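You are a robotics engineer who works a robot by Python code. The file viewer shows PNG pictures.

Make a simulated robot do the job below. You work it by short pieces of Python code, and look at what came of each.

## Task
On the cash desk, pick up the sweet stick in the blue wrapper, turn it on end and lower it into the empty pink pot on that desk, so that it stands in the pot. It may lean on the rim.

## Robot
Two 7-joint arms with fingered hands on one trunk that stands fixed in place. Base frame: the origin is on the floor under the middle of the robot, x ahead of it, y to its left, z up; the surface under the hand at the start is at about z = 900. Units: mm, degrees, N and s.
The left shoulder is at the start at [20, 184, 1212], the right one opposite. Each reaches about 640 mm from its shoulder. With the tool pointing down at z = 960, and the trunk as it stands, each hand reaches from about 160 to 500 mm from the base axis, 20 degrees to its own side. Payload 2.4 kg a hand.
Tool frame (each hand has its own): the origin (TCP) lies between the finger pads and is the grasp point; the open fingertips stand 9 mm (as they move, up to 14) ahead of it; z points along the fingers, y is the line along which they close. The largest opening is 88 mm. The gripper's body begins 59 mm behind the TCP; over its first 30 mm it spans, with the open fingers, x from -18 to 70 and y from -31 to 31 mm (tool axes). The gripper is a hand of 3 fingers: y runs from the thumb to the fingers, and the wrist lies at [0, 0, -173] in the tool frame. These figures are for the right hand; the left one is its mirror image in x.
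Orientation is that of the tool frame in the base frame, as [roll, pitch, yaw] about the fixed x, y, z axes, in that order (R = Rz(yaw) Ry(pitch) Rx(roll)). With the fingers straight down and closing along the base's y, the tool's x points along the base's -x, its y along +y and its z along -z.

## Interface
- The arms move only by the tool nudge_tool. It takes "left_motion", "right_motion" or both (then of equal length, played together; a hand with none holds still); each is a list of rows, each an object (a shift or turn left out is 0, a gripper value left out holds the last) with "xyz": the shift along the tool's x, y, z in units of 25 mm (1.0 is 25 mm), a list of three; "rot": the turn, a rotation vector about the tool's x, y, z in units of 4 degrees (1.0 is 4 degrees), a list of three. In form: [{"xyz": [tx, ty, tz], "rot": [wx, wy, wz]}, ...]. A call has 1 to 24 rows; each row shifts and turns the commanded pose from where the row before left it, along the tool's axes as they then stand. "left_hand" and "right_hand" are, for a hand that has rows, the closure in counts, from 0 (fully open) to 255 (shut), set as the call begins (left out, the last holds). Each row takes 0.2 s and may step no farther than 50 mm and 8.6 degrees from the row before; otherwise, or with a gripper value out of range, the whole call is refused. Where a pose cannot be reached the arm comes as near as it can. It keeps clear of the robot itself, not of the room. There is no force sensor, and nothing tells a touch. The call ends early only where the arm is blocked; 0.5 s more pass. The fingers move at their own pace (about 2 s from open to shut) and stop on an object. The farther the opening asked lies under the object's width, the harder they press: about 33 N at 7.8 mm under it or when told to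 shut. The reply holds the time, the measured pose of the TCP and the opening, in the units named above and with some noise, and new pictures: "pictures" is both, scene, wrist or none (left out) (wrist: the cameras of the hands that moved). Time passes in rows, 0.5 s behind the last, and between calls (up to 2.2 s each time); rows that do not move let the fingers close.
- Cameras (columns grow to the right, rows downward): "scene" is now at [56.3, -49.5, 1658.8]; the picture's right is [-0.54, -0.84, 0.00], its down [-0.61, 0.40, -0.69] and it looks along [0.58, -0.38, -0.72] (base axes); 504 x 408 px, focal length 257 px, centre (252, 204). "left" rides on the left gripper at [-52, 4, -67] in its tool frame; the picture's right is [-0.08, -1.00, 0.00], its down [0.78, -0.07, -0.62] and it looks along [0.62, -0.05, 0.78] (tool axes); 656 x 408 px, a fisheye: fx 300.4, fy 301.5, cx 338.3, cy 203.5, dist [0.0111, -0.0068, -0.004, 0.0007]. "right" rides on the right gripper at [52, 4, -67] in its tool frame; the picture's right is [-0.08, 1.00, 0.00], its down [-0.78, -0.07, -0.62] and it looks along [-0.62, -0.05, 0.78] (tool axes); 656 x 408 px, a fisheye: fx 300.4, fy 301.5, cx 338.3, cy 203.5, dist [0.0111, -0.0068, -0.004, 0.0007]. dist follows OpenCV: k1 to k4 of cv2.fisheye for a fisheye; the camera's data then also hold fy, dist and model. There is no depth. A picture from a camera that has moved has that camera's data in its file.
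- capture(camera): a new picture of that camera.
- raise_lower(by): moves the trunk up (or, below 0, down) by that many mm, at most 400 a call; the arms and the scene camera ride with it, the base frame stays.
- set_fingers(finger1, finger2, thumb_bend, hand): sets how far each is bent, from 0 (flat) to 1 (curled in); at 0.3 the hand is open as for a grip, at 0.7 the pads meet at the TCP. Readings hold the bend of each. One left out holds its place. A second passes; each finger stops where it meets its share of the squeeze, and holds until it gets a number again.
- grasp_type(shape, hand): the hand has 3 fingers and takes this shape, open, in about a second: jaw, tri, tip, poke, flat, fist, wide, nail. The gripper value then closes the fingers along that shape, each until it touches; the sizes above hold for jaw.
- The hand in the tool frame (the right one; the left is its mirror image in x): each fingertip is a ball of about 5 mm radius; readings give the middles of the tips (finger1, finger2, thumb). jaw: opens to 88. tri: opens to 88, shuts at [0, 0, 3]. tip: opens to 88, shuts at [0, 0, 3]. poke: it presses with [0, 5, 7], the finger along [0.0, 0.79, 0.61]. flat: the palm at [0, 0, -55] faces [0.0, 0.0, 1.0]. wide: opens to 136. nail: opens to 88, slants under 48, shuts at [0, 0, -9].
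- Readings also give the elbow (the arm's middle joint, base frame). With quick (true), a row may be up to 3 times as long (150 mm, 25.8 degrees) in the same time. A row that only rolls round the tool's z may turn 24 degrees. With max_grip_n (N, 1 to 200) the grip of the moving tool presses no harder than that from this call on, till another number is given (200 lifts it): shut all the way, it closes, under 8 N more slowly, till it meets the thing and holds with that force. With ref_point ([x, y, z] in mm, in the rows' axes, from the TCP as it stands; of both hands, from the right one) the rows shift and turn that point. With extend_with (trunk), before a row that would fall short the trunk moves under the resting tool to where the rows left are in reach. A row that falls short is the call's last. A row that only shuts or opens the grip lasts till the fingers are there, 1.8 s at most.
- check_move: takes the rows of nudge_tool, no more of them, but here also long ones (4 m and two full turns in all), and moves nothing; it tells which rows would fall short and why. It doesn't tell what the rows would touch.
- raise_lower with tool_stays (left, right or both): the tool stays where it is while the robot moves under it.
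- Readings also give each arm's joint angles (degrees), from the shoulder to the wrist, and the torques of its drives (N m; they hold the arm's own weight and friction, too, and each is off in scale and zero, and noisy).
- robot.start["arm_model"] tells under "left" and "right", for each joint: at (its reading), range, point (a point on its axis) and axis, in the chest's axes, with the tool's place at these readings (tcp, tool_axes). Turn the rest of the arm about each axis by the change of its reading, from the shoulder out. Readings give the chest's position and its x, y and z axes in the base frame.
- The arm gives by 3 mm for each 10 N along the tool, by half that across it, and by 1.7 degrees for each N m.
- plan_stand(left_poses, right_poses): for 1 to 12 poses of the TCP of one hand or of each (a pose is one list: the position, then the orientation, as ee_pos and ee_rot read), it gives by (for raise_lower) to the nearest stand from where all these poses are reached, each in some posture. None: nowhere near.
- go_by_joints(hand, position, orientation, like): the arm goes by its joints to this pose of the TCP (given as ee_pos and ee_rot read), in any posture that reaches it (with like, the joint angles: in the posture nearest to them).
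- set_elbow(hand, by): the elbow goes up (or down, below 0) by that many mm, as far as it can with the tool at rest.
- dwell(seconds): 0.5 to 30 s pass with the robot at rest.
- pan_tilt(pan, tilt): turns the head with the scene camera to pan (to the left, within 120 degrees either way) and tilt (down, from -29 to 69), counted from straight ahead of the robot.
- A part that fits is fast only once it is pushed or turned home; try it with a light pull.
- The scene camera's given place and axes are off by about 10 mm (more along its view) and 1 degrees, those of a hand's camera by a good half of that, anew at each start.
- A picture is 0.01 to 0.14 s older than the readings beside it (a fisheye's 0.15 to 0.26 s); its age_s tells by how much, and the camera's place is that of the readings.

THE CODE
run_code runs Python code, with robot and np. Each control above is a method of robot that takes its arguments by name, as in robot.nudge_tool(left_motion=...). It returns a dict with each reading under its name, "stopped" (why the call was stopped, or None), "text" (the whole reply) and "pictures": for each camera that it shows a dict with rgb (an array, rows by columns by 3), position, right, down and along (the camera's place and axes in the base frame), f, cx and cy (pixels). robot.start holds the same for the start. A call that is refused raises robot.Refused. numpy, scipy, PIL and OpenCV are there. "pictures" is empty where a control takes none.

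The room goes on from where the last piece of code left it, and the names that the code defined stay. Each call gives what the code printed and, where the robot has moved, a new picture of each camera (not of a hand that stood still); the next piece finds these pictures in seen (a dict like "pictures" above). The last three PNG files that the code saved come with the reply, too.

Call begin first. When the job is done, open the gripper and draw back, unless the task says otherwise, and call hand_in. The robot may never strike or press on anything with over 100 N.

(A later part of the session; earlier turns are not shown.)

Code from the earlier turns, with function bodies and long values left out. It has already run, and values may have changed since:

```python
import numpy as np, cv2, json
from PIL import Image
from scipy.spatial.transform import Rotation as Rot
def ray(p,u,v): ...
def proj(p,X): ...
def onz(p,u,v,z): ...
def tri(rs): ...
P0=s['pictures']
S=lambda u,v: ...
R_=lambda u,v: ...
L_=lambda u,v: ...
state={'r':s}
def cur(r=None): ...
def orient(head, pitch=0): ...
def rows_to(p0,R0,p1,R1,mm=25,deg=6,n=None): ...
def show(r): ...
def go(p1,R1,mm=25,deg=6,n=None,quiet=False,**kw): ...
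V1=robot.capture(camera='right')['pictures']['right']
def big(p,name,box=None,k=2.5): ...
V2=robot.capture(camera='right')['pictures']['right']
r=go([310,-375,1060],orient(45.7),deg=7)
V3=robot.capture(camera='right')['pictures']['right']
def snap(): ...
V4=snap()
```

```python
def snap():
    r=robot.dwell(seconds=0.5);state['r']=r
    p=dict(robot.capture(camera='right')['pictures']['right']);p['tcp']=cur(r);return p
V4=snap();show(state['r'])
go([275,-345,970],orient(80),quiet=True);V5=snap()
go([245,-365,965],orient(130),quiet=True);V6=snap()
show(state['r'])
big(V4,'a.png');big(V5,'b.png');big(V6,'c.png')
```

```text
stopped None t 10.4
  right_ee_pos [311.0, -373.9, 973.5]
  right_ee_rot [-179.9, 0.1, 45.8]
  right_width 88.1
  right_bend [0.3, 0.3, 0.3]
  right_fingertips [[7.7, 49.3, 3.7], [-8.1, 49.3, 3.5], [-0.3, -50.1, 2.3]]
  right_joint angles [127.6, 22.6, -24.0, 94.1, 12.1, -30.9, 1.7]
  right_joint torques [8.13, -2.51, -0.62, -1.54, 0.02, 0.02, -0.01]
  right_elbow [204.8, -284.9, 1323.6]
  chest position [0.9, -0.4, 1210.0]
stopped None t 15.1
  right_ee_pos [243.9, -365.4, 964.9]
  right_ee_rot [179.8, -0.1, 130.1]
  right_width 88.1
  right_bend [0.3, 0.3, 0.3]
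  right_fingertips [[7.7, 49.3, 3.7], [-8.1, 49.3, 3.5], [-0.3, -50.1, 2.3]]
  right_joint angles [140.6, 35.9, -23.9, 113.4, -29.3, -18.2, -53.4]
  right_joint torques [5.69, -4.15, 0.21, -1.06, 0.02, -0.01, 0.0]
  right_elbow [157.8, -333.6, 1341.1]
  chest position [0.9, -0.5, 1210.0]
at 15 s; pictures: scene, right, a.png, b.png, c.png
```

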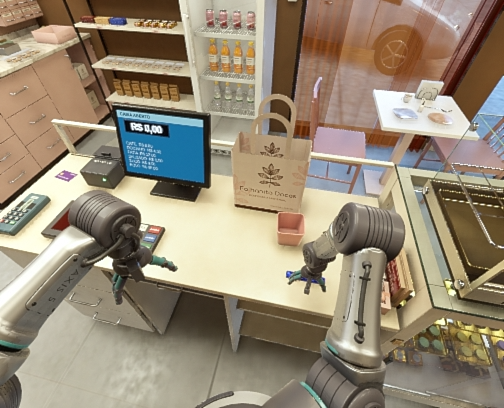

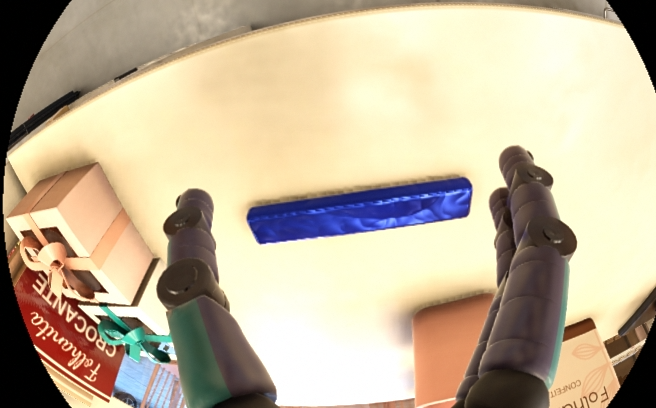

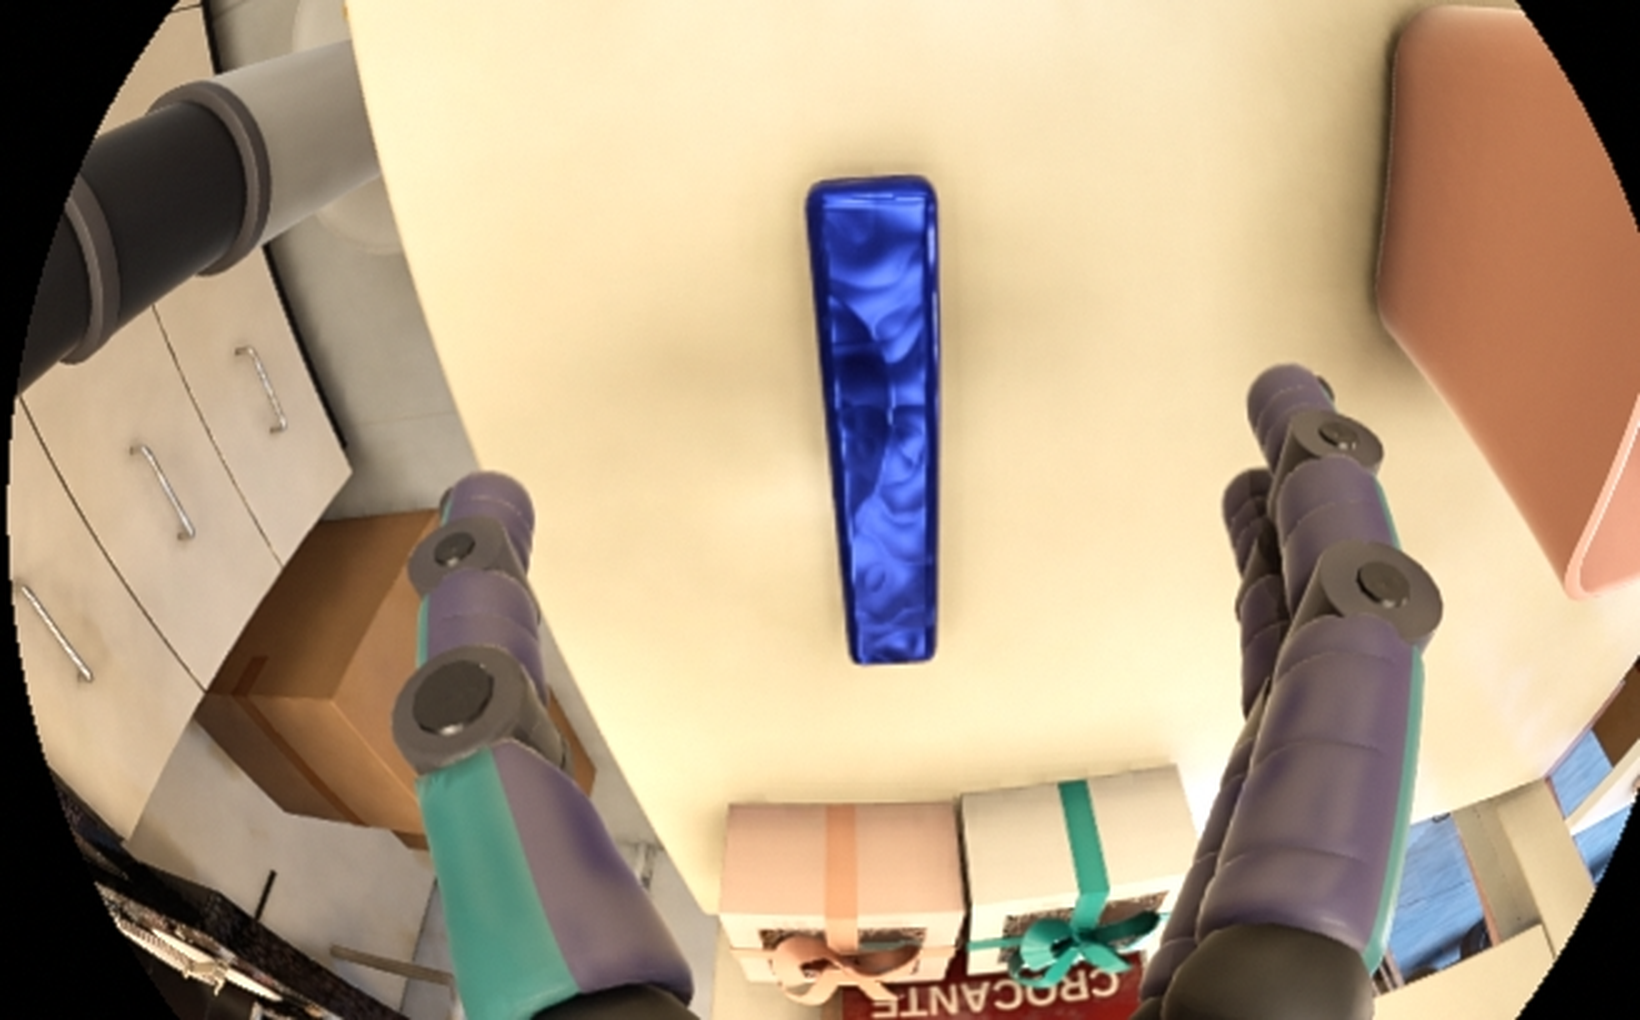

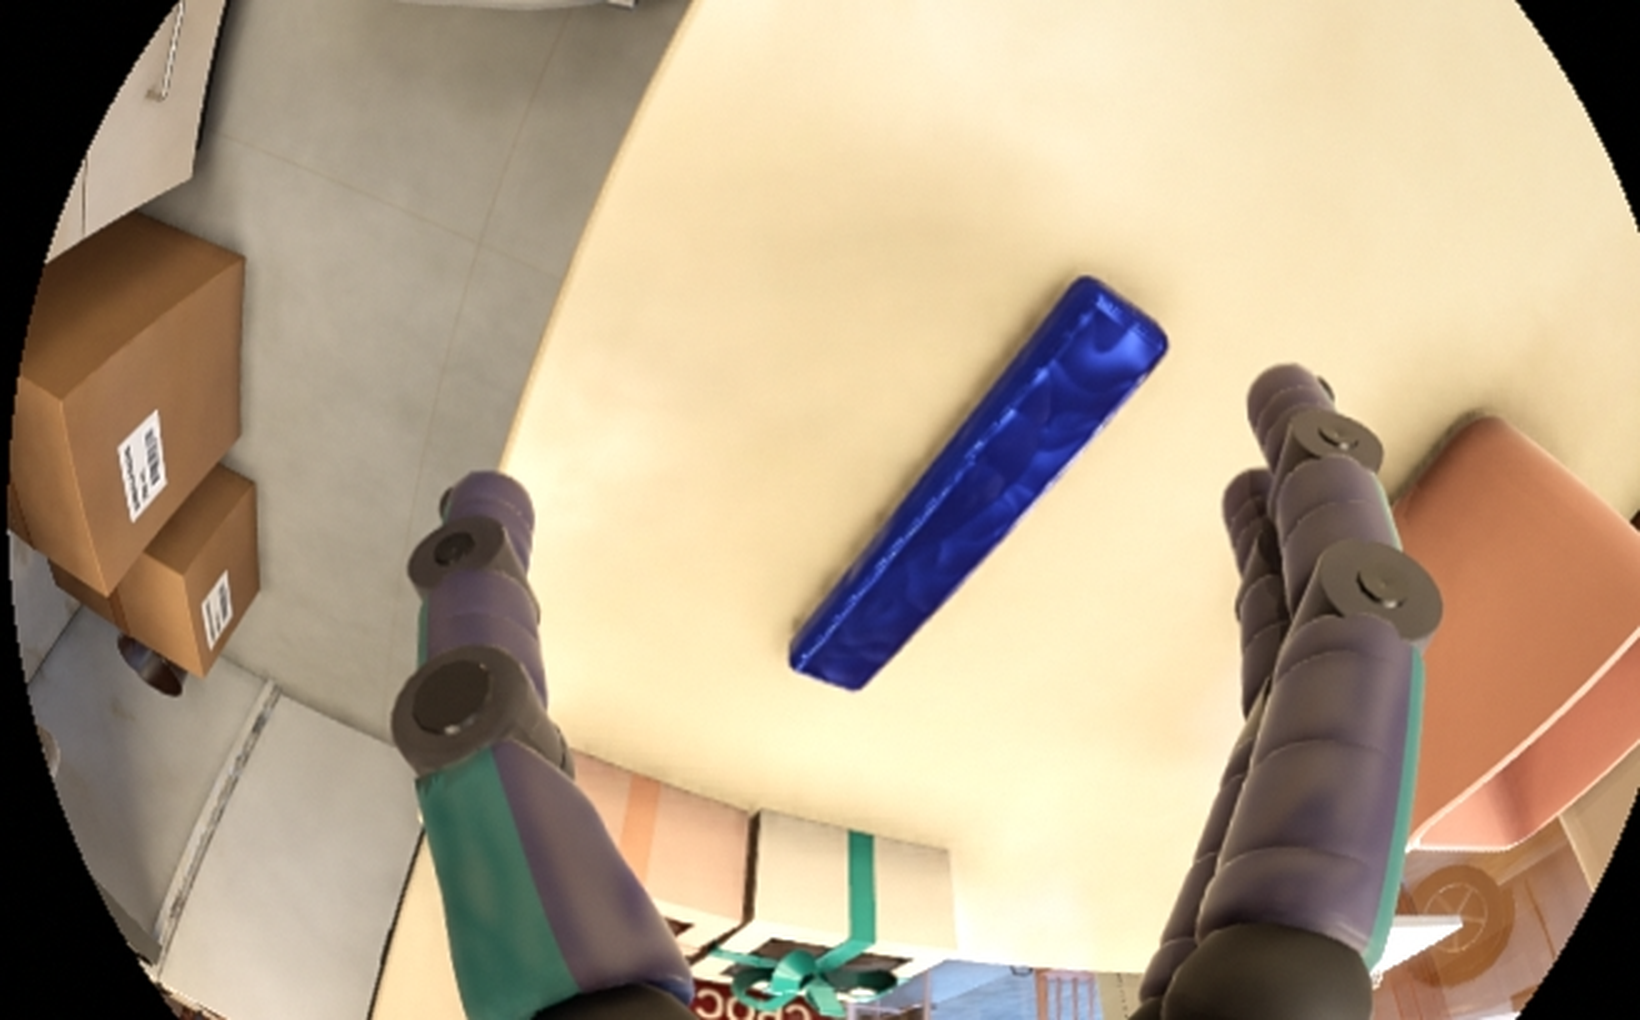

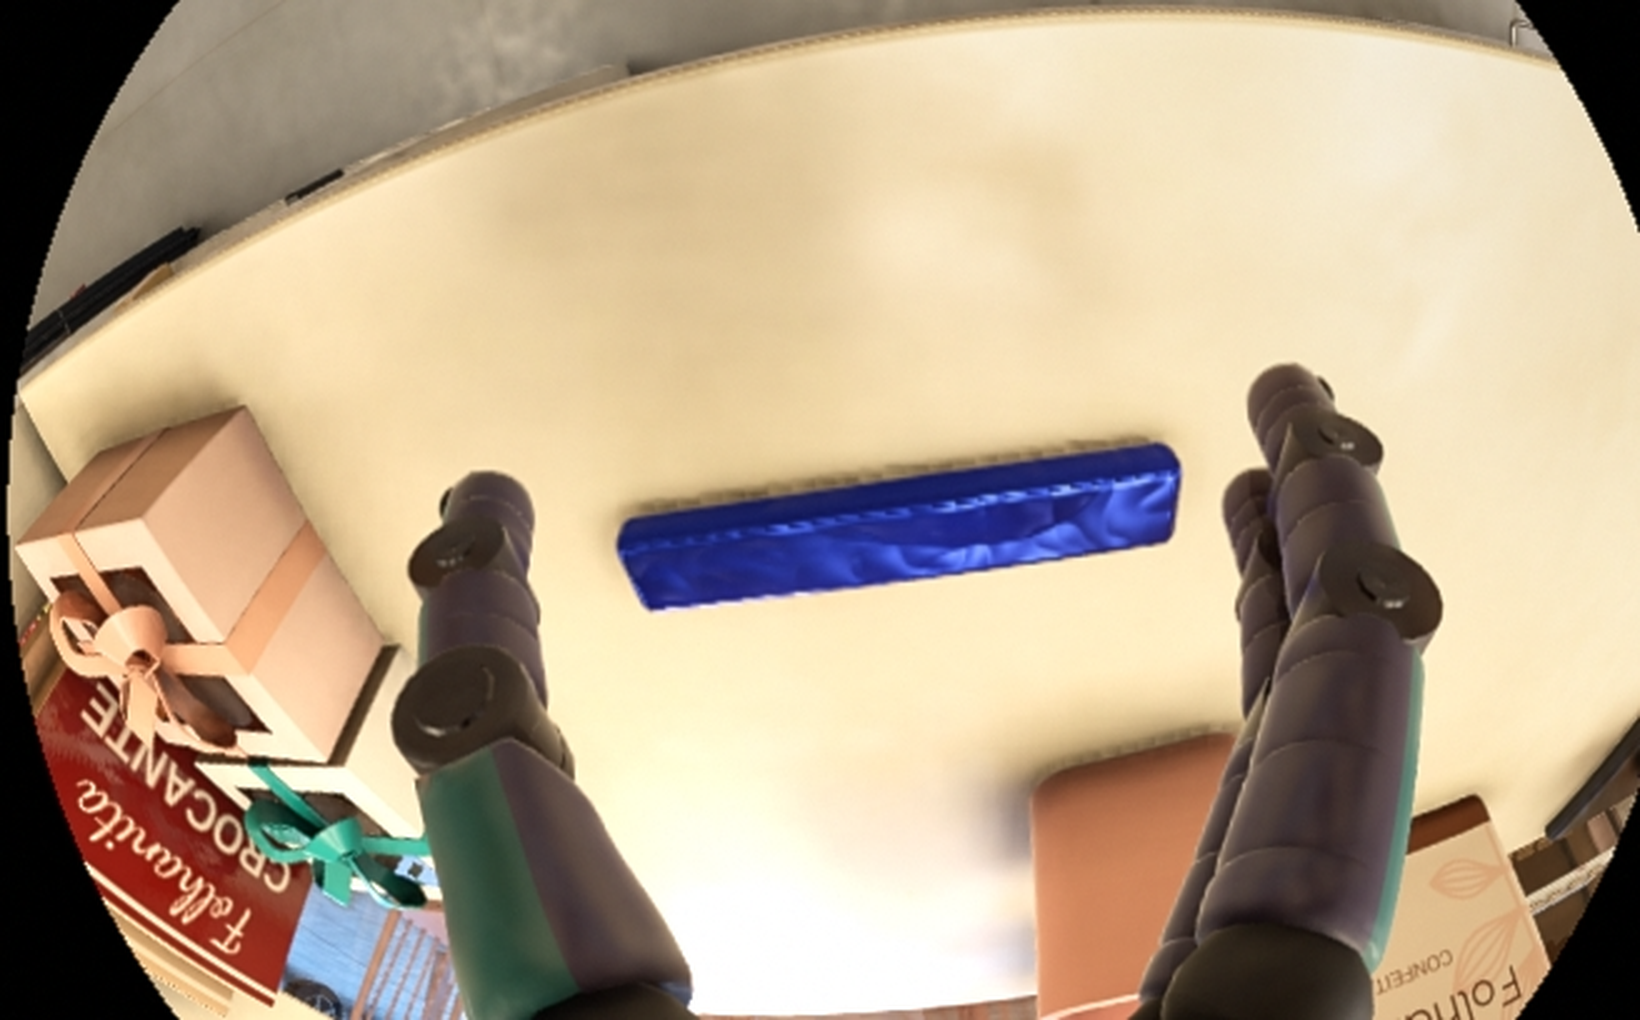

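```python
from scipy.optimize import least_squares
def bluecontour(p,N=90):
    im=cv2.resize(p['rgb'],None,fx=3,fy=3,interpolation=cv2.INTER_LINEAR).astype(int)
    m=((im[...,2]-im[...,0]>12)&(im[...,1]<im[...,2]-10)&(im[...,0]<130)).astype(np.uint8)
    strong=((im[...,2]-im[...,1]>70)&(im[...,0]<60))
    m=cv2.morphologyEx(m,cv2.MORPH_CLOSE,np.ones((7,7),np.uint8))
    n,lab=cv2.connectedComponents(m)
    cnt=np.bincount(lab[strong],minlength=n);cnt[0]=0
    c=max(cv2.findContours((lab==cnt.argmax()).astype(np.uint8),cv2.RETR_EXTERNAL,cv2.CHAIN_APPROX_NONE)[0],key=len)[:,0]
    c=(c+.5)/3-.5
    c=c[(c[:,1]>2)]
    return c[np.linspace(0,len(c)-1,N).astype(int)]
def camR(p): return np.c_[p['right'],p['down'],p['along']]
def corr(p,e):
    q=dict(p);M=camR(p);q['position']=p['position']+M@e[:3]
    M2=M@Rot.from_rotvec(np.radians(e[3:6])).as_matrix()
    q['right'],q['down'],q['along']=M2[:,0],M2[:,1],M2[:,2];return q
def camdirs(p,pts):
    q=dict(p,right=np.array([1,0,0.]),down=np.array([0,1,0.]),along=np.array([0,0,1.]))
    return np.array([ray(q,u,v)[1] for u,v in pts])
def raybox(o,D,c,Rm,half,rad):
    ol=Rm.T@(o-c);Dl=D@Rm
    def sdf(t):
        q=np.abs(ol+Dl*t[:,None])-(half-rad)
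        return np.linalg.norm(np.maximum(q,0),axis=1)+np.minimum(q.max(1),0)-rad
    lo=np.zeros(len(D));hi=np.full(len(D),900.)
    for i in range(45):
        a=lo+(hi-lo)*.382;b=lo+(hi-lo)*.618;k=sdf(a)<sdf(b)
        hi=np.where(k,b,hi);lo=np.where(k,lo,a)
    return sdf((lo+hi)/2)
views=[P0['right'],V1,V3,V4,V5,V6]
cs=[bluecontour(p) for p in views];ds=[camdirs(p,c) for p,c in zip(views,cs)]
pt,Rt=V4['tcp']
tipsT=np.array([[7.7,49.3,3.7],[-.3,-50.1,2.3]])
print('tips nominal',[proj(V4,pt+Rt.apply(t)) for t in tipsT])
def res(x):
    cx,cy,z0,h,L,W,H,rad=x[:8];e=x[8:14]
    Rm=Rot.from_euler('z',h,degrees=True).as_matrix();out=[]
    for i,(p,d) in enumerate(zip(views,ds)):
        q=corr(p,e)
        out.append(raybox(q['position']+x[14+3*i:17+3*i],d@camR(q).T,np.array([cx,cy,z0+H/2]),Rm,np.array([L,W,H])/2,rad)/1.0)
    out.append(e/np.array([4,4,4,.6,.6,.6]));out.append(x[14:]/0.4);out.append([(rad-2)/1])
    return np.concatenate(out)
x0=np.r_[280,-402,900,45,120,22,11,2,np.zeros(6+18)]
f=least_squares(res,x0,loss='soft_l1',diff_step=None,x_scale=1.0)
np.set_printoptions(precision=2)
print(f.x[:8],f.x[8:14],f.x[14:],np.std(f.fun))
print('sd',np.sqrt(np.diag(np.linalg.inv(f.jac.T@f.jac)))[:14])
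E=f.x[8:14].copy();ST=f.x[:8].copy()
print('tips corrected',[proj(corr(V4,E),pt+Rt.apply(t)) for t in tipsT])
im=cv2.resize(V4['rgb'],None,fx=2.5,fy=2.5,interpolation=cv2.INTER_CUBIC)
for t in list(tipsT)+[[-8.1,49.3,3.5]]:
    for q,col in((V4,(255,0,0)),(corr(V4,E),(0,255,0))):
        u=(proj(q,pt+Rt.apply(t))+.5)*2.5;rr=5/np.linalg.norm(pt+Rt.apply(t)-q['position'])*300*2.5
        cv2.circle(im,tuple(int(a) for a in u),int(rr),col,1)
for u in cs[3]: cv2.circle(im,tuple(int((a+.5)*2.5) for a in u),2,(255,0,0),-1)
Image.fromarray(im).save('a.png')
```

```text
tips nominal [array([501.5, 157.2]), array([186.2, 203.1])]
[ 280.06 -406.35  902.54   45.12  122.69   22.09   11.16    3.49] [-4.29  2.37  1.66  0.16  0.14 -0.03] [ 0.08  0.5   0.11 -0.89 -0.19 -0.1  -0.16  0.84 -0.06  0.11 -0.02 -0.01
  1.21 -0.53  0.17 -0.05 -0.18 -0.1 ] 0.3222410145317275
sd [0.44 0.42 4.79 0.42 0.66 0.17 0.83 0.61 1.02 3.02 3.7  0.18 0.35 0.31]
tips corrected [array([514.56, 150.32]), array([194.54, 196.21])]
at 15 s; pictures: a.png
```

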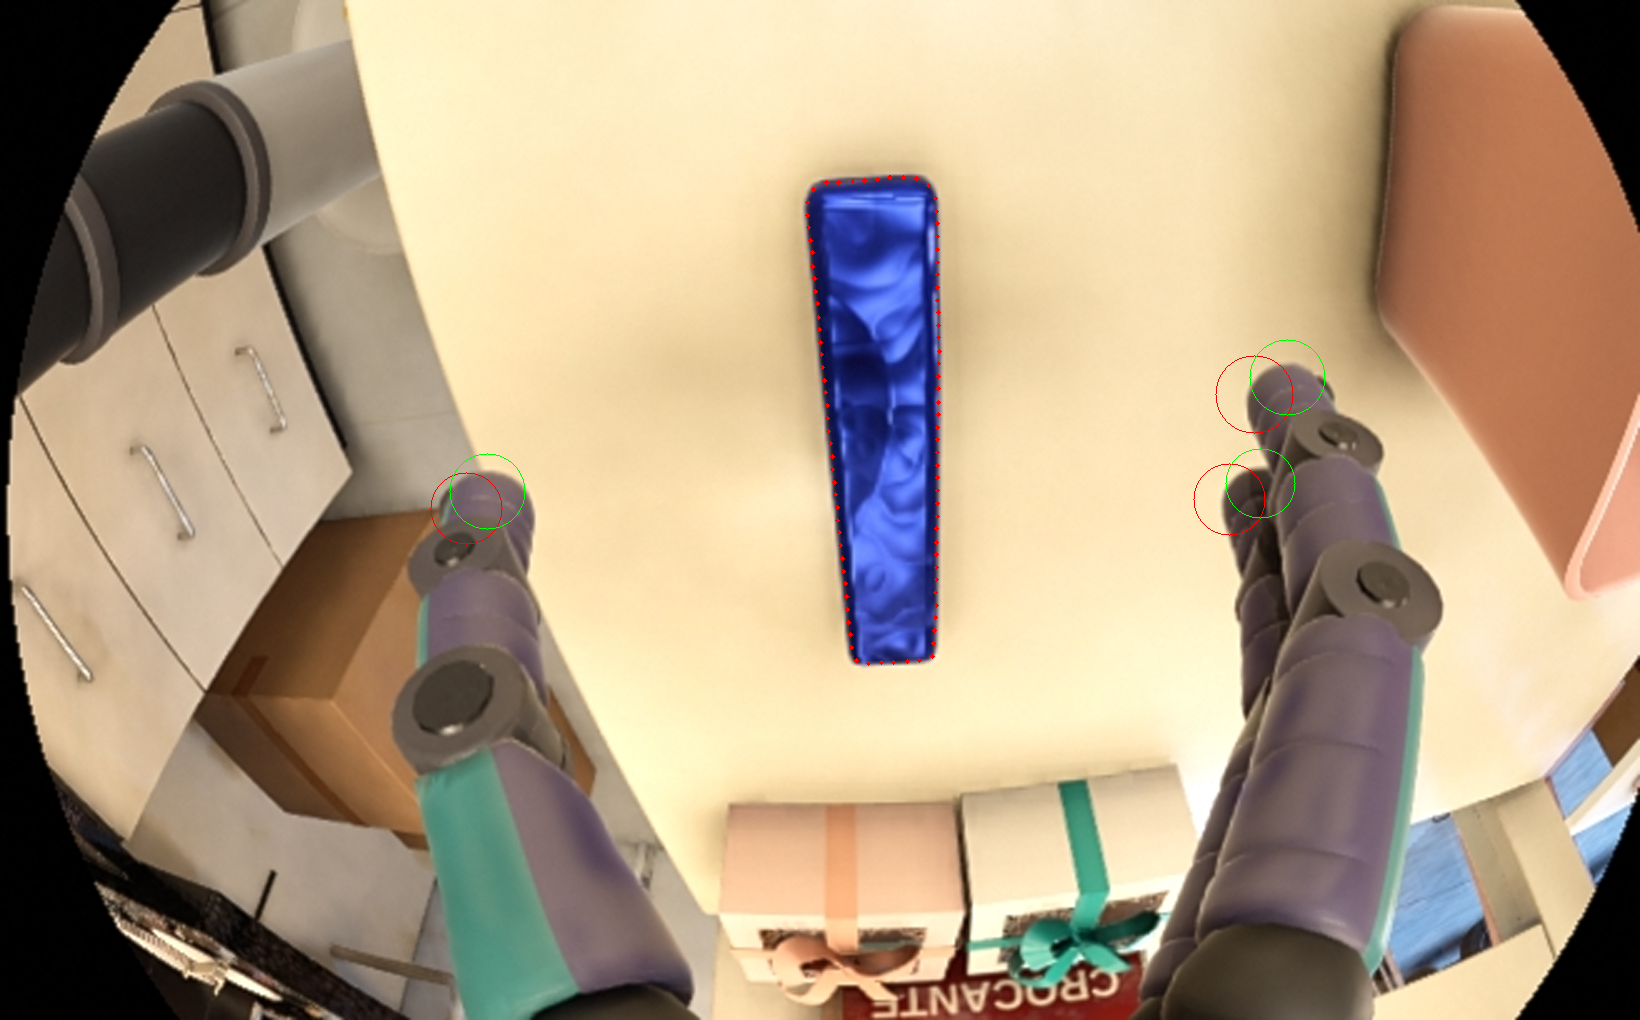

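```python
tips3=np.array([[7.9,49.2,3.3],[-8.0,49.2,3.3],[-.1,-50.3,2.6]])
tipuv=(np.array([[1286,402],[1257,503],[491,509]])+.5)/2.5-.5
def res2(x):
    q=corr(V4,x[8:14])
    return np.r_[res(x),np.concatenate([(proj(q,pt+Rt.apply(t))-u)/1.5 for t,u in zip(tips3,tipuv)])]
f=least_squares(res2,f.x,loss='soft_l1')
print(f.x[:8],f.x[8:14],np.std(f.fun),f.fun[-6:])
print('sd',np.sqrt(np.diag(np.linalg.inv(f.jac.T@f.jac)))[:14])
E=f.x[8:14].copy();ST=f.x[:8].copy()
# pot rim (middle of the rim band), picked in the 2.5x pictures
rim={0:(P0['right'],[(650,341),(700,367),(735,385),(745,430),(715,476),(650,512),(600,486),(560,463),(545,415),(570,365)]),
     1:(V1,[(860,482),(950,478),(1050,475),(1099,510),(1090,580),(1080,630),(1020,678),(950,683),(870,687),(812,640),(805,570),(802,530)]),
     2:(V2,[(790,208),(900,201),(1010,198),(1091,270),(1085,370),(1076,450),(1000,519),(900,525),(810,528),(733,470),(716,380),(703,300)]),
     3:(V3,[(1346,30),(1343,130),(1334,250),(1400,343),(1490,337),(1575,260),(1587,180)])}
def rres(x):
    cx,cy,z,h,a,b,rad=x;out=[]
    Rm=Rot.from_euler('z',h,degrees=True).as_matrix()
    for p,pts in rim.values():
        q=corr(p,E)
        for u,v in pts:
            X=Rm.T@(onz(q,(u+.5)/2.5-.5,(v+.5)/2.5-.5,z)-[cx,cy,z])
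            d=np.abs(X[:2])-(np.array([a,b])/2-rad)
            out.append(np.linalg.norm(np.maximum(d,0))+min(d.max(),0)-rad)
    return np.array(out)
g=least_squares(lambda x:rres(np.r_[x,10]),[445,-463,975,-40,90,90]);print(g.x,g.fun)
POT=g.x.copy()
Rp=Rot.from_euler('z',POT[3],degrees=True)
for n,p,pts in [('floor V2',V2,[(800,365),(990,357),(785,230),(990,220),(900,362)]),('base V1',V1,[(845,373),(1005,368)]),('base V6',V6,[(1060,772),(1210,737)]),('base V4',V4,[(1396,60),(1380,270)])]:
    print(n,[Rp.inv().apply(onz(corr(p,E),(u+.5)/2.5-.5,(v+.5)/2.5-.5,ST[2]+(3 if 'floor' in n else 1))-[POT[0],POT[1],0]).round(1).tolist() for u,v in pts])
```

```text
[ 280.32 -405.99  899.88   45.25  123.7    22.15   11.54    3.43] [-4.56 -0.62  1.44 -0.23  0.27 -0.08] 0.35411586044615945 [ 0.83 -1.18  0.68 -0.26 -1.12 -0.43]
sd [0.42 0.43 0.97 0.34 0.59 0.17 0.83 0.63 0.86 0.45 0.74 0.14 0.32 0.24]
[ 435.98 -459.56  985.58  -38.99   90.86   90.8 ] [-1.27 -0.6   0.03 -2.37 -1.52  0.14 -0.37 -1.92  0.41 -0.21  2.08  1.95
  1.39 -0.52  1.18  1.58 -0.46 -0.29 -0.38  0.39 -0.45 -1.13 -0.43 -0.53
 -0.59 -0.04  0.8   0.9   0.62  0.73  0.02  0.42  0.41  0.11 -0.79 -0.51
 -0.72  0.01  0.04  1.49  0.42]
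floor V2 [[36.8, -33.3, 902.9], [37.8, 36.5, 902.9], [-14.9, -33.2, 902.9], [-14.5, 35.5, 902.9], [38.2, 3.2, 902.9]]
base V1 [[-36.4, -31.1, 900.9], [-35.7, 30.6, 900.9]]
base V6 [[-31.3, -27.2, 900.9], [-30.8, 26.6, 900.9]]
base V4 [[-35.0, 25.4, 900.9], [-34.4, -23.3, 900.9]]
at 15 s; pictures: none, as the robot has not moved
```

```python
ax=np.array([np.cos(np.radians(ST[3])),np.sin(np.radians(ST[3])),0])
G=np.array([ST[0],ST[1],0])+ax*(ST[4]/2-17)
print('grasp xy',G)
Rg=orient(ST[3])
go([G[0],G[1],975],Rg)
Z=[{'xyz':[0,0,0]}]
for c in(130,160,190,205,140):
    r=robot.nudge_tool(right_motion=Z*4,right_hand=c);state['r']=r
    print(c,r['right_width'],r['right_bend'],r['right_fingertips'],r['right_ee_pos'])
p0,R0=cur()
Rf=orient(POT[3],75)
u=Rp.apply([1,0,0])
above=np.array([POT[0],POT[1],1115])+u*45
rows=rows_to(p0,R0,[G[0],G[1],1100],Rg,n=2)+rows_to(np.array([G[0],G[1],1100]),Rg,[350,-390,1130],orient(POT[3]),n=5)+rows_to(np.array([350,-390,1130.]),orient(POT[3]),above,Rf,n=10)+rows_to(above,Rf,above-[0,0,110],Rf,n=4)
print(robot.check_move(right_motion=rows)['text'])
```

```text
grasp xy [ 311.9  -374.14    0.  ]
stopped None t 18.5
  right_ee_pos [312.6, -375.2, 975.0]
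  right_ee_rot [179.9, 0.0, 45.1]
  right_width 88.1
  right_bend [0.3, 0.3, 0.3]
  right_fingertips [[7.7, 49.3, 3.7], [-8.1, 49.3, 3.5], [-0.3, -50.1, 2.3]]
  right_joint angles [127.4, 22.8, -23.8, 93.1, 11.4, -31.6, 3.1]
  right_joint torques [7.95, -2.19, -0.53, -1.64, -0.03, -0.01, -0.02]
  right_elbow [207.7, -288.3, 1323.8]
  chest position [1.0, -0.4, 1210.0]
130 43.1 [0.51, 0.51, 0.5] [[8.1, 25.9, 3.5], [-7.8, 26.5, 2.5], [0.0, -28.2, 3.2]] [312.4, -375.3, 975.1]
160 33.3 [0.55, 0.55, 0.55] [[8.6, 21.7, 2.8], [-7.6, 21.5, 2.9], [-0.9, -22.2, 2.8]] [312.4, -375.3, 975.1]
190 23.9 [0.61, 0.61, 0.59] [[8.3, 15.7, 3.3], [-7.5, 16.0, 2.1], [0.0, -17.8, 2.0]] [312.4, -375.3, 975.1]
205 16.9 [0.62, 0.62, 0.62] [[8.3, 13.9, 3.9], [-8.1, 13.9, 3.2], [-0.2, -15.2, 2.8]] [312.4, -375.3, 975.1]
140 38.8 [0.52, 0.52, 0.52] [[8.3, 24.3, 4.5], [-8.0, 25.2, 3.8], [-0.3, -26.2, 2.9]] [312.4, -375.3, 975.1]
every row is in reach
right fingertips at the last pose, as now bent (base frame): [[459.0, -511.0, 1012.0], [456.0, -508.0, 997.0], [489.0, -469.0, 1005.0]]
at 27 s; pictures: scene, right
```

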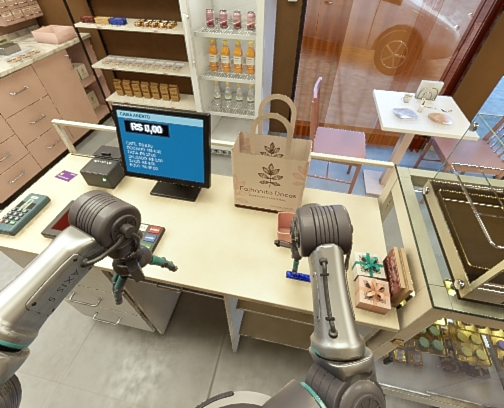

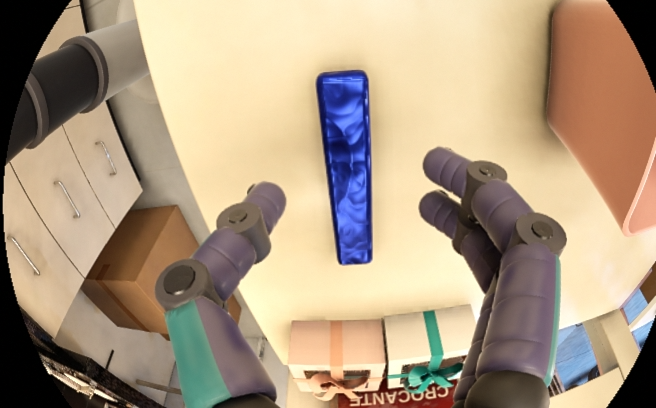

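```python
go([G[0],G[1],925],Rg,mm=12)
V7=snap()
def fitstick(ps,x0,free=(0,1,2,3)):
    cs=[bluecontour(p) for p in ps];ds=[camdirs(p,c) for p,c in zip(ps,cs)]
    def rs(y):
        x=x0.copy();x[list(free)]=y
        Rm=Rot.from_euler('z',x[3],degrees=True).as_matrix()
        return np.concatenate([raybox(corr(p,E)['position'],d@camR(corr(p,E)).T,np.array([x[0],x[1],x[2]+x[6]/2]),Rm,x[4:7]/2,x[7]) for p,d in zip(ps,ds)])
    f=least_squares(rs,x0[list(free)],loss='soft_l1',f_scale=.5);return f.x,np.std(f.fun)
print(fitstick([V7],ST),fitstick([V7,V4,V5,V6],ST),ST,V7['tcp'][0])
big(V7,'a.png')
```

```text
stopped None t 27.9
  right_ee_pos [311.9, -374.0, 925.3]
  right_ee_rot [179.9, 0.0, 45.2]
  right_width 39.4
  right_bend [0.52, 0.52, 0.52]
  right_fingertips [[8.3, 24.3, 4.5], [-8.0, 25.2, 3.8], [-0.3, -26.2, 2.9]]
  right_joint angles [117.3, 26.0, -18.7, 88.8, 12.3, -26.1, 2.6]
  right_joint torques [7.92, -1.5, -0.26, -1.45, 0.04, 0.07, -0.05]
  right_elbow [219.7, -297.4, 1287.7]
  chest position [1.1, -0.5, 1210.0]
(array([ 281.43, -405.42,  901.75,   45.29]), np.float64(0.22858282964501553)) (array([ 280.25, -406.08,  899.39,   45.3 ]), np.float64(0.5012959734693339)) [ 280.32 -405.99  899.88   45.25  123.7    22.15   11.54    3.43] [ 311.6 -373.9  925.4]
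at 28 s; pictures: scene, right, a.png
```

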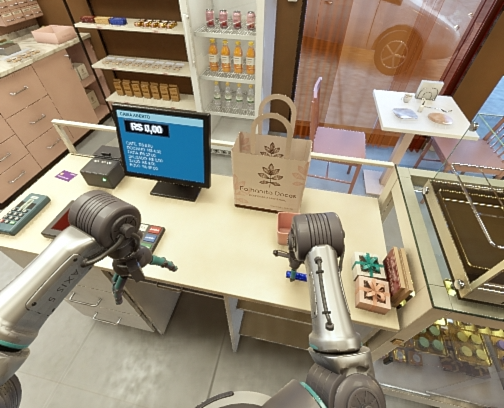

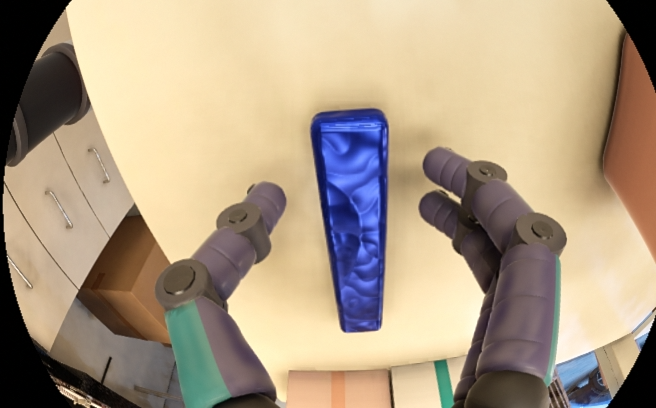

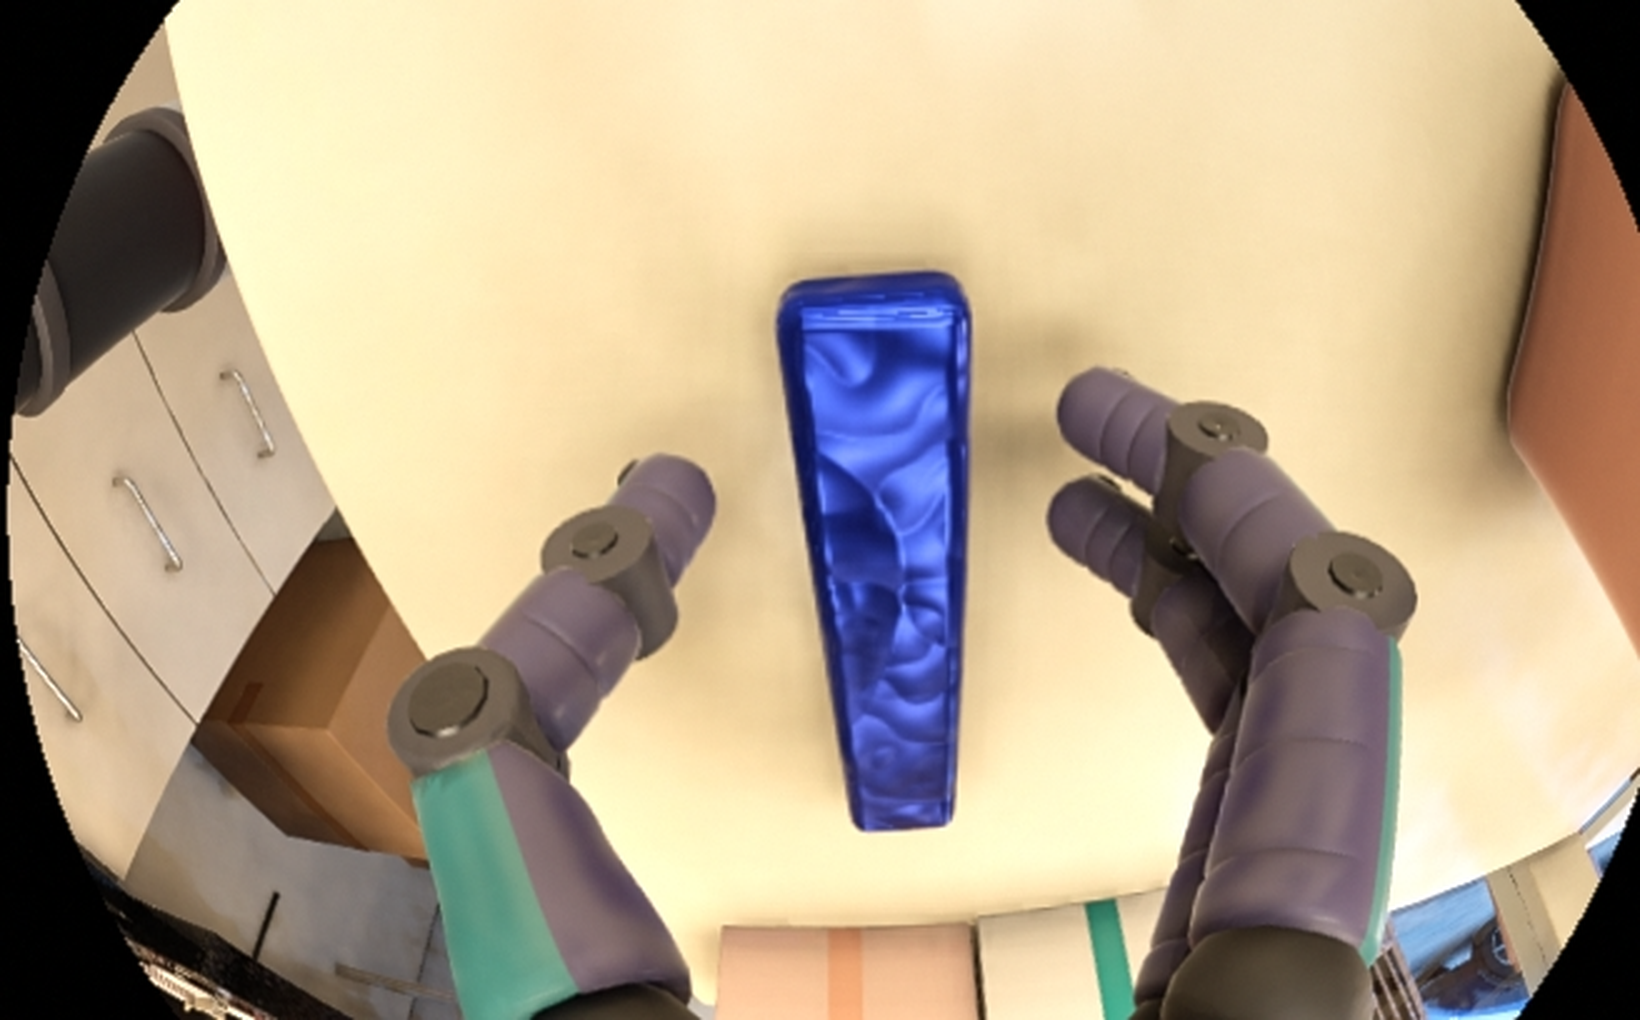

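```python
go([G[0],G[1],913],Rg,mm=6)
go([G[0],G[1],909.2],Rg,mm=2)
V8=snap();show(state['r'])
print(fitstick([V8],ST))
big(V8,'a.png',(180,80,560,380),4)
```

```text
stopped None t 29.3
  right_ee_pos [313.3, -371.8, 911.7]
  right_ee_rot [179.9, 0.1, 45.2]
  right_width 39.4
  right_bend [0.52, 0.52, 0.52]
  right_fingertips [[8.3, 24.3, 4.5], [-8.0, 25.2, 3.8], [-0.3, -26.2, 2.9]]
  right_joint angles [114.4, 26.5, -17.2, 87.1, 12.6, -25.2, 2.5]
  right_joint torques [8.51, -1.33, -0.32, -1.57, 0.02, 0.0, -0.04]
  right_elbow [221.6, -297.9, 1276.9]
  chest position [1.0, -0.4, 1210.0]
stopped None t 30.2
  right_ee_pos [311.5, -376.4, 910.2]
  right_ee_rot [179.9, 0.0, 45.2]
  right_width 39.4
  right_bend [0.52, 0.52, 0.52]
  right_fingertips [[8.3, 24.3, 4.5], [-8.0, 25.2, 3.8], [-0.3, -26.2, 2.9]]
  right_joint angles [114.0, 27.2, -17.1, 86.8, 12.5, -25.0, 2.1]
  right_joint torques [7.83, -1.6, -0.62, -1.55, -0.03, -0.05, -0.06]
  right_elbow [221.2, -299.8, 1272.1]
  chest position [0.9, -0.4, 1210.0]
stopped None t 30.7
  right_ee_pos [311.3, -376.6, 910.1]
  right_ee_rot [179.9, 0.0, 45.2]
  right_width 39.4
  right_bend [0.52, 0.52, 0.52]
  right_fingertips [[8.3, 24.3, 4.5], [-8.0, 25.2, 3.8], [-0.3, -26.2, 2.9]]
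  right_joint angles [114.0, 27.3, -17.2, 86.8, 12.4, -25.0, 2.1]
  right_joint torques [8.49, -2.07, -0.42, -1.45, 0.0, 0.01, -0.02]
  right_elbow [221.2, -299.8, 1272.1]
  chest position [0.9, -0.5, 1210.0]
(array([ 281.9 , -404.99,  900.62,   45.26]), np.float64(0.2792135788654741))
at 31 s; pictures: scene, right, a.png
```

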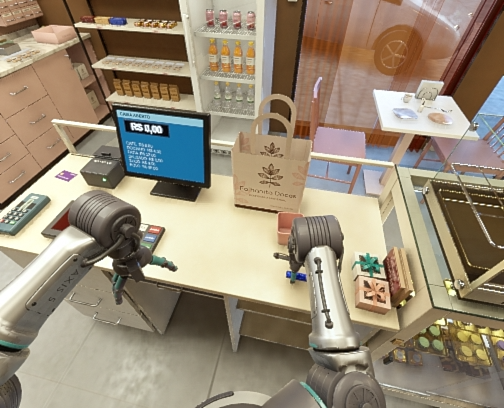

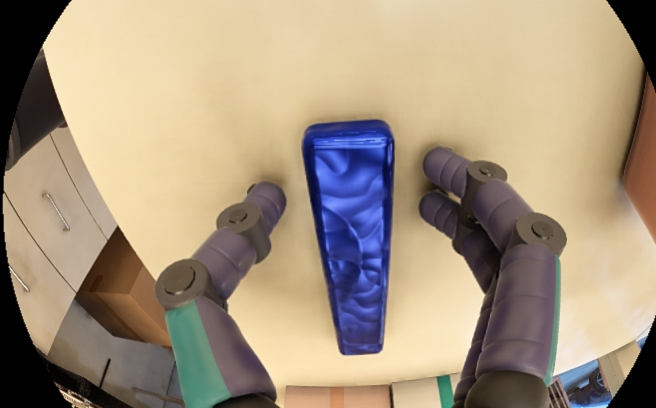

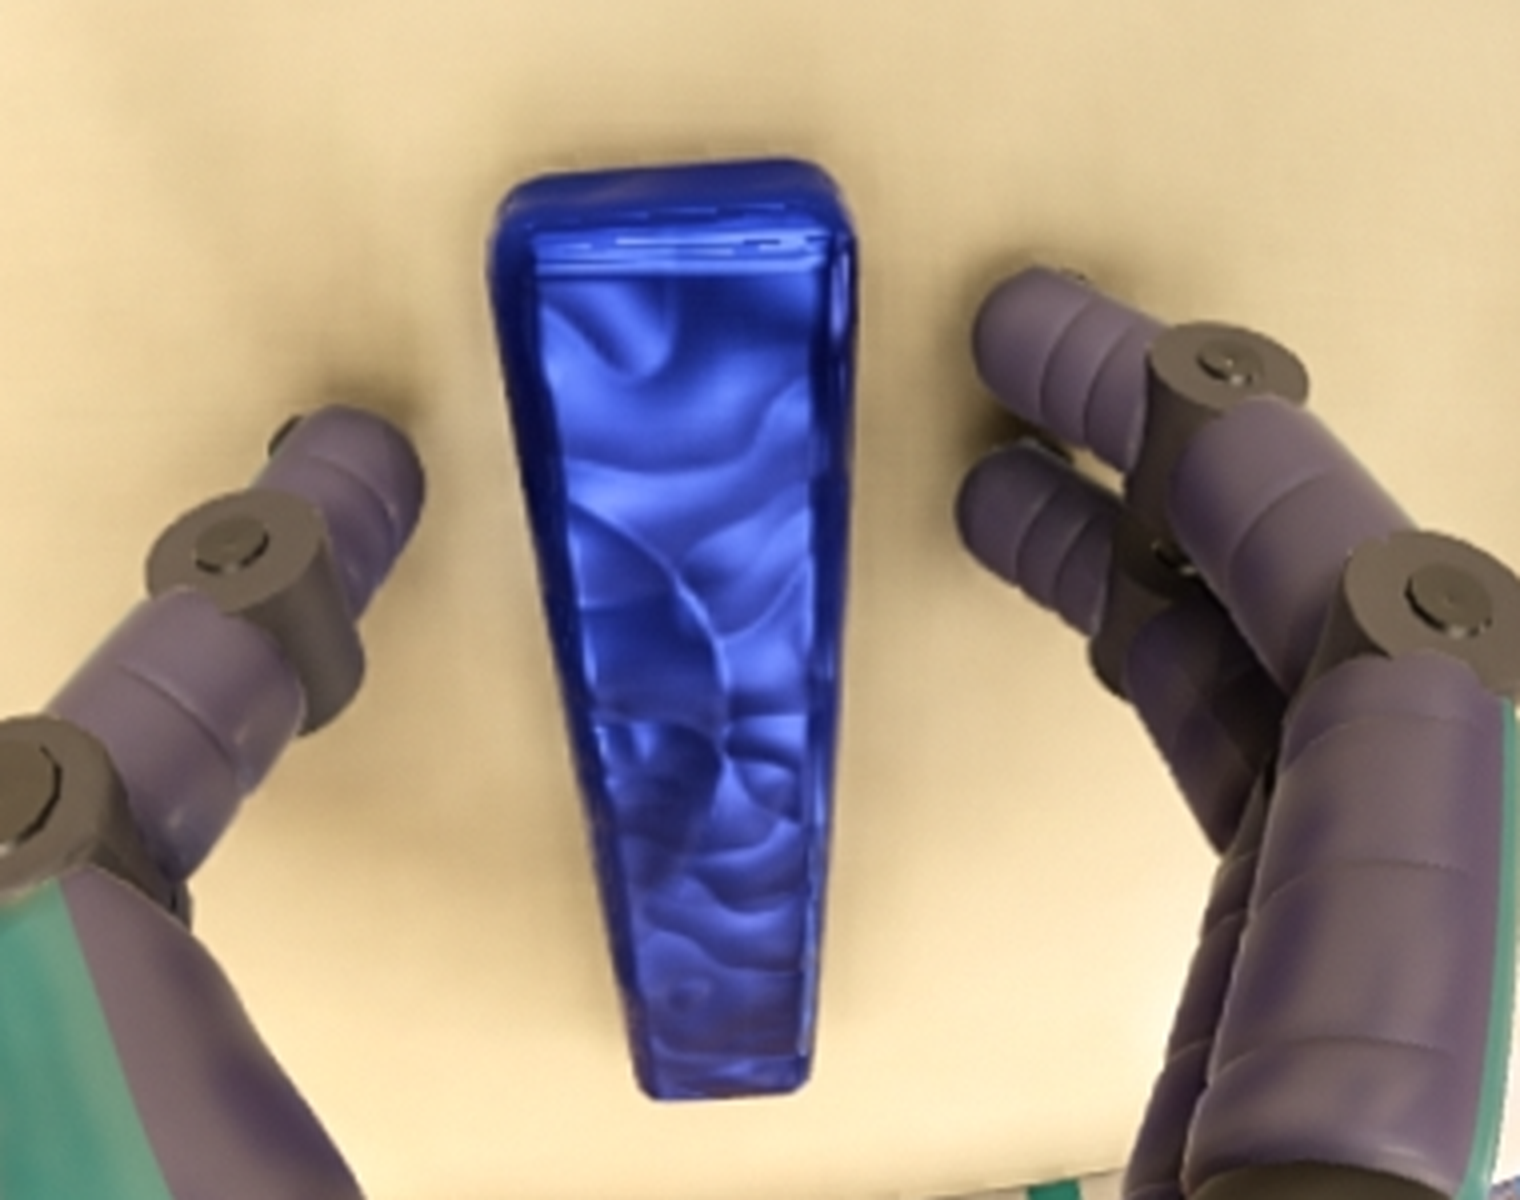

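```python
def shift(d,n=1,quiet=False,**kw):
    p0,R0=cur();return go(p0+np.array(d,float),R0,n=n,quiet=quiet,**kw)
shift([0.7,1.8,-1.0],n=2)
r=robot.nudge_tool(right_motion=Z*8,right_hand=255,max_grip_n=12);state['r']=r;show(r)
V9=snap();show(state['r'])
big(V9,'a.png',(180,80,560,380),4)
```

```text
stopped None t 31.3
  right_ee_pos [311.8, -373.4, 911.6]
  right_ee_rot [179.9, 0.0, 45.2]
  right_width 39.4
  right_bend [0.52, 0.52, 0.52]
  right_fingertips [[8.3, 24.3, 4.5], [-8.0, 25.2, 3.8], [-0.3, -26.2, 2.9]]
  right_joint angles [114.0, 26.9, -17.1, 87.0, 12.6, -24.9, 2.3]
  right_joint torques [8.79, -2.2, -0.61, -1.53, 0.0, -0.05, 0.01]
  right_elbow [222.8, -299.2, 1272.3]
  chest position [0.9, -0.4, 1210.0]
stopped None t 34.1
  right_ee_pos [311.7, -373.1, 911.2]
  right_ee_rot [179.9, 0.0, 45.2]
  right_width 19.1
  right_bend [0.62, 0.62, 0.61]
  right_fingertips [[7.8, 14.1, 2.8], [-7.8, 14.4, 2.9], [0.5, -16.0, 1.6]]
  right_joint angles [114.0, 26.9, -17.0, 87.0, 12.6, -24.8, 2.3]
  right_joint torques [8.63, -1.92, -0.43, -1.43, 0.01, -0.01, -0.03]
  right_elbow [222.8, -299.2, 1272.3]
  chest position [0.9, -0.5, 1210.0]
stopped None t 34.6
  right_ee_pos [311.7, -373.1, 911.2]
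  right_ee_rot [179.9, 0.0, 45.2]
  right_width 19.1
  right_bend [0.62, 0.62, 0.61]
  right_fingertips [[7.8, 14.1, 2.8], [-7.8, 14.4, 2.9], [0.5, -16.0, 1.6]]
  right_joint angles [114.0, 26.9, -17.0, 87.0, 12.6, -24.8, 2.3]
  right_joint torques [8.5, -1.92, -0.5, -1.43, 0.02, 0.03, -0.02]
  right_elbow [222.8, -299.2, 1272.3]
  chest position [0.9, -0.5, 1210.0]
at 35 s; pictures: scene, right, a.png
```

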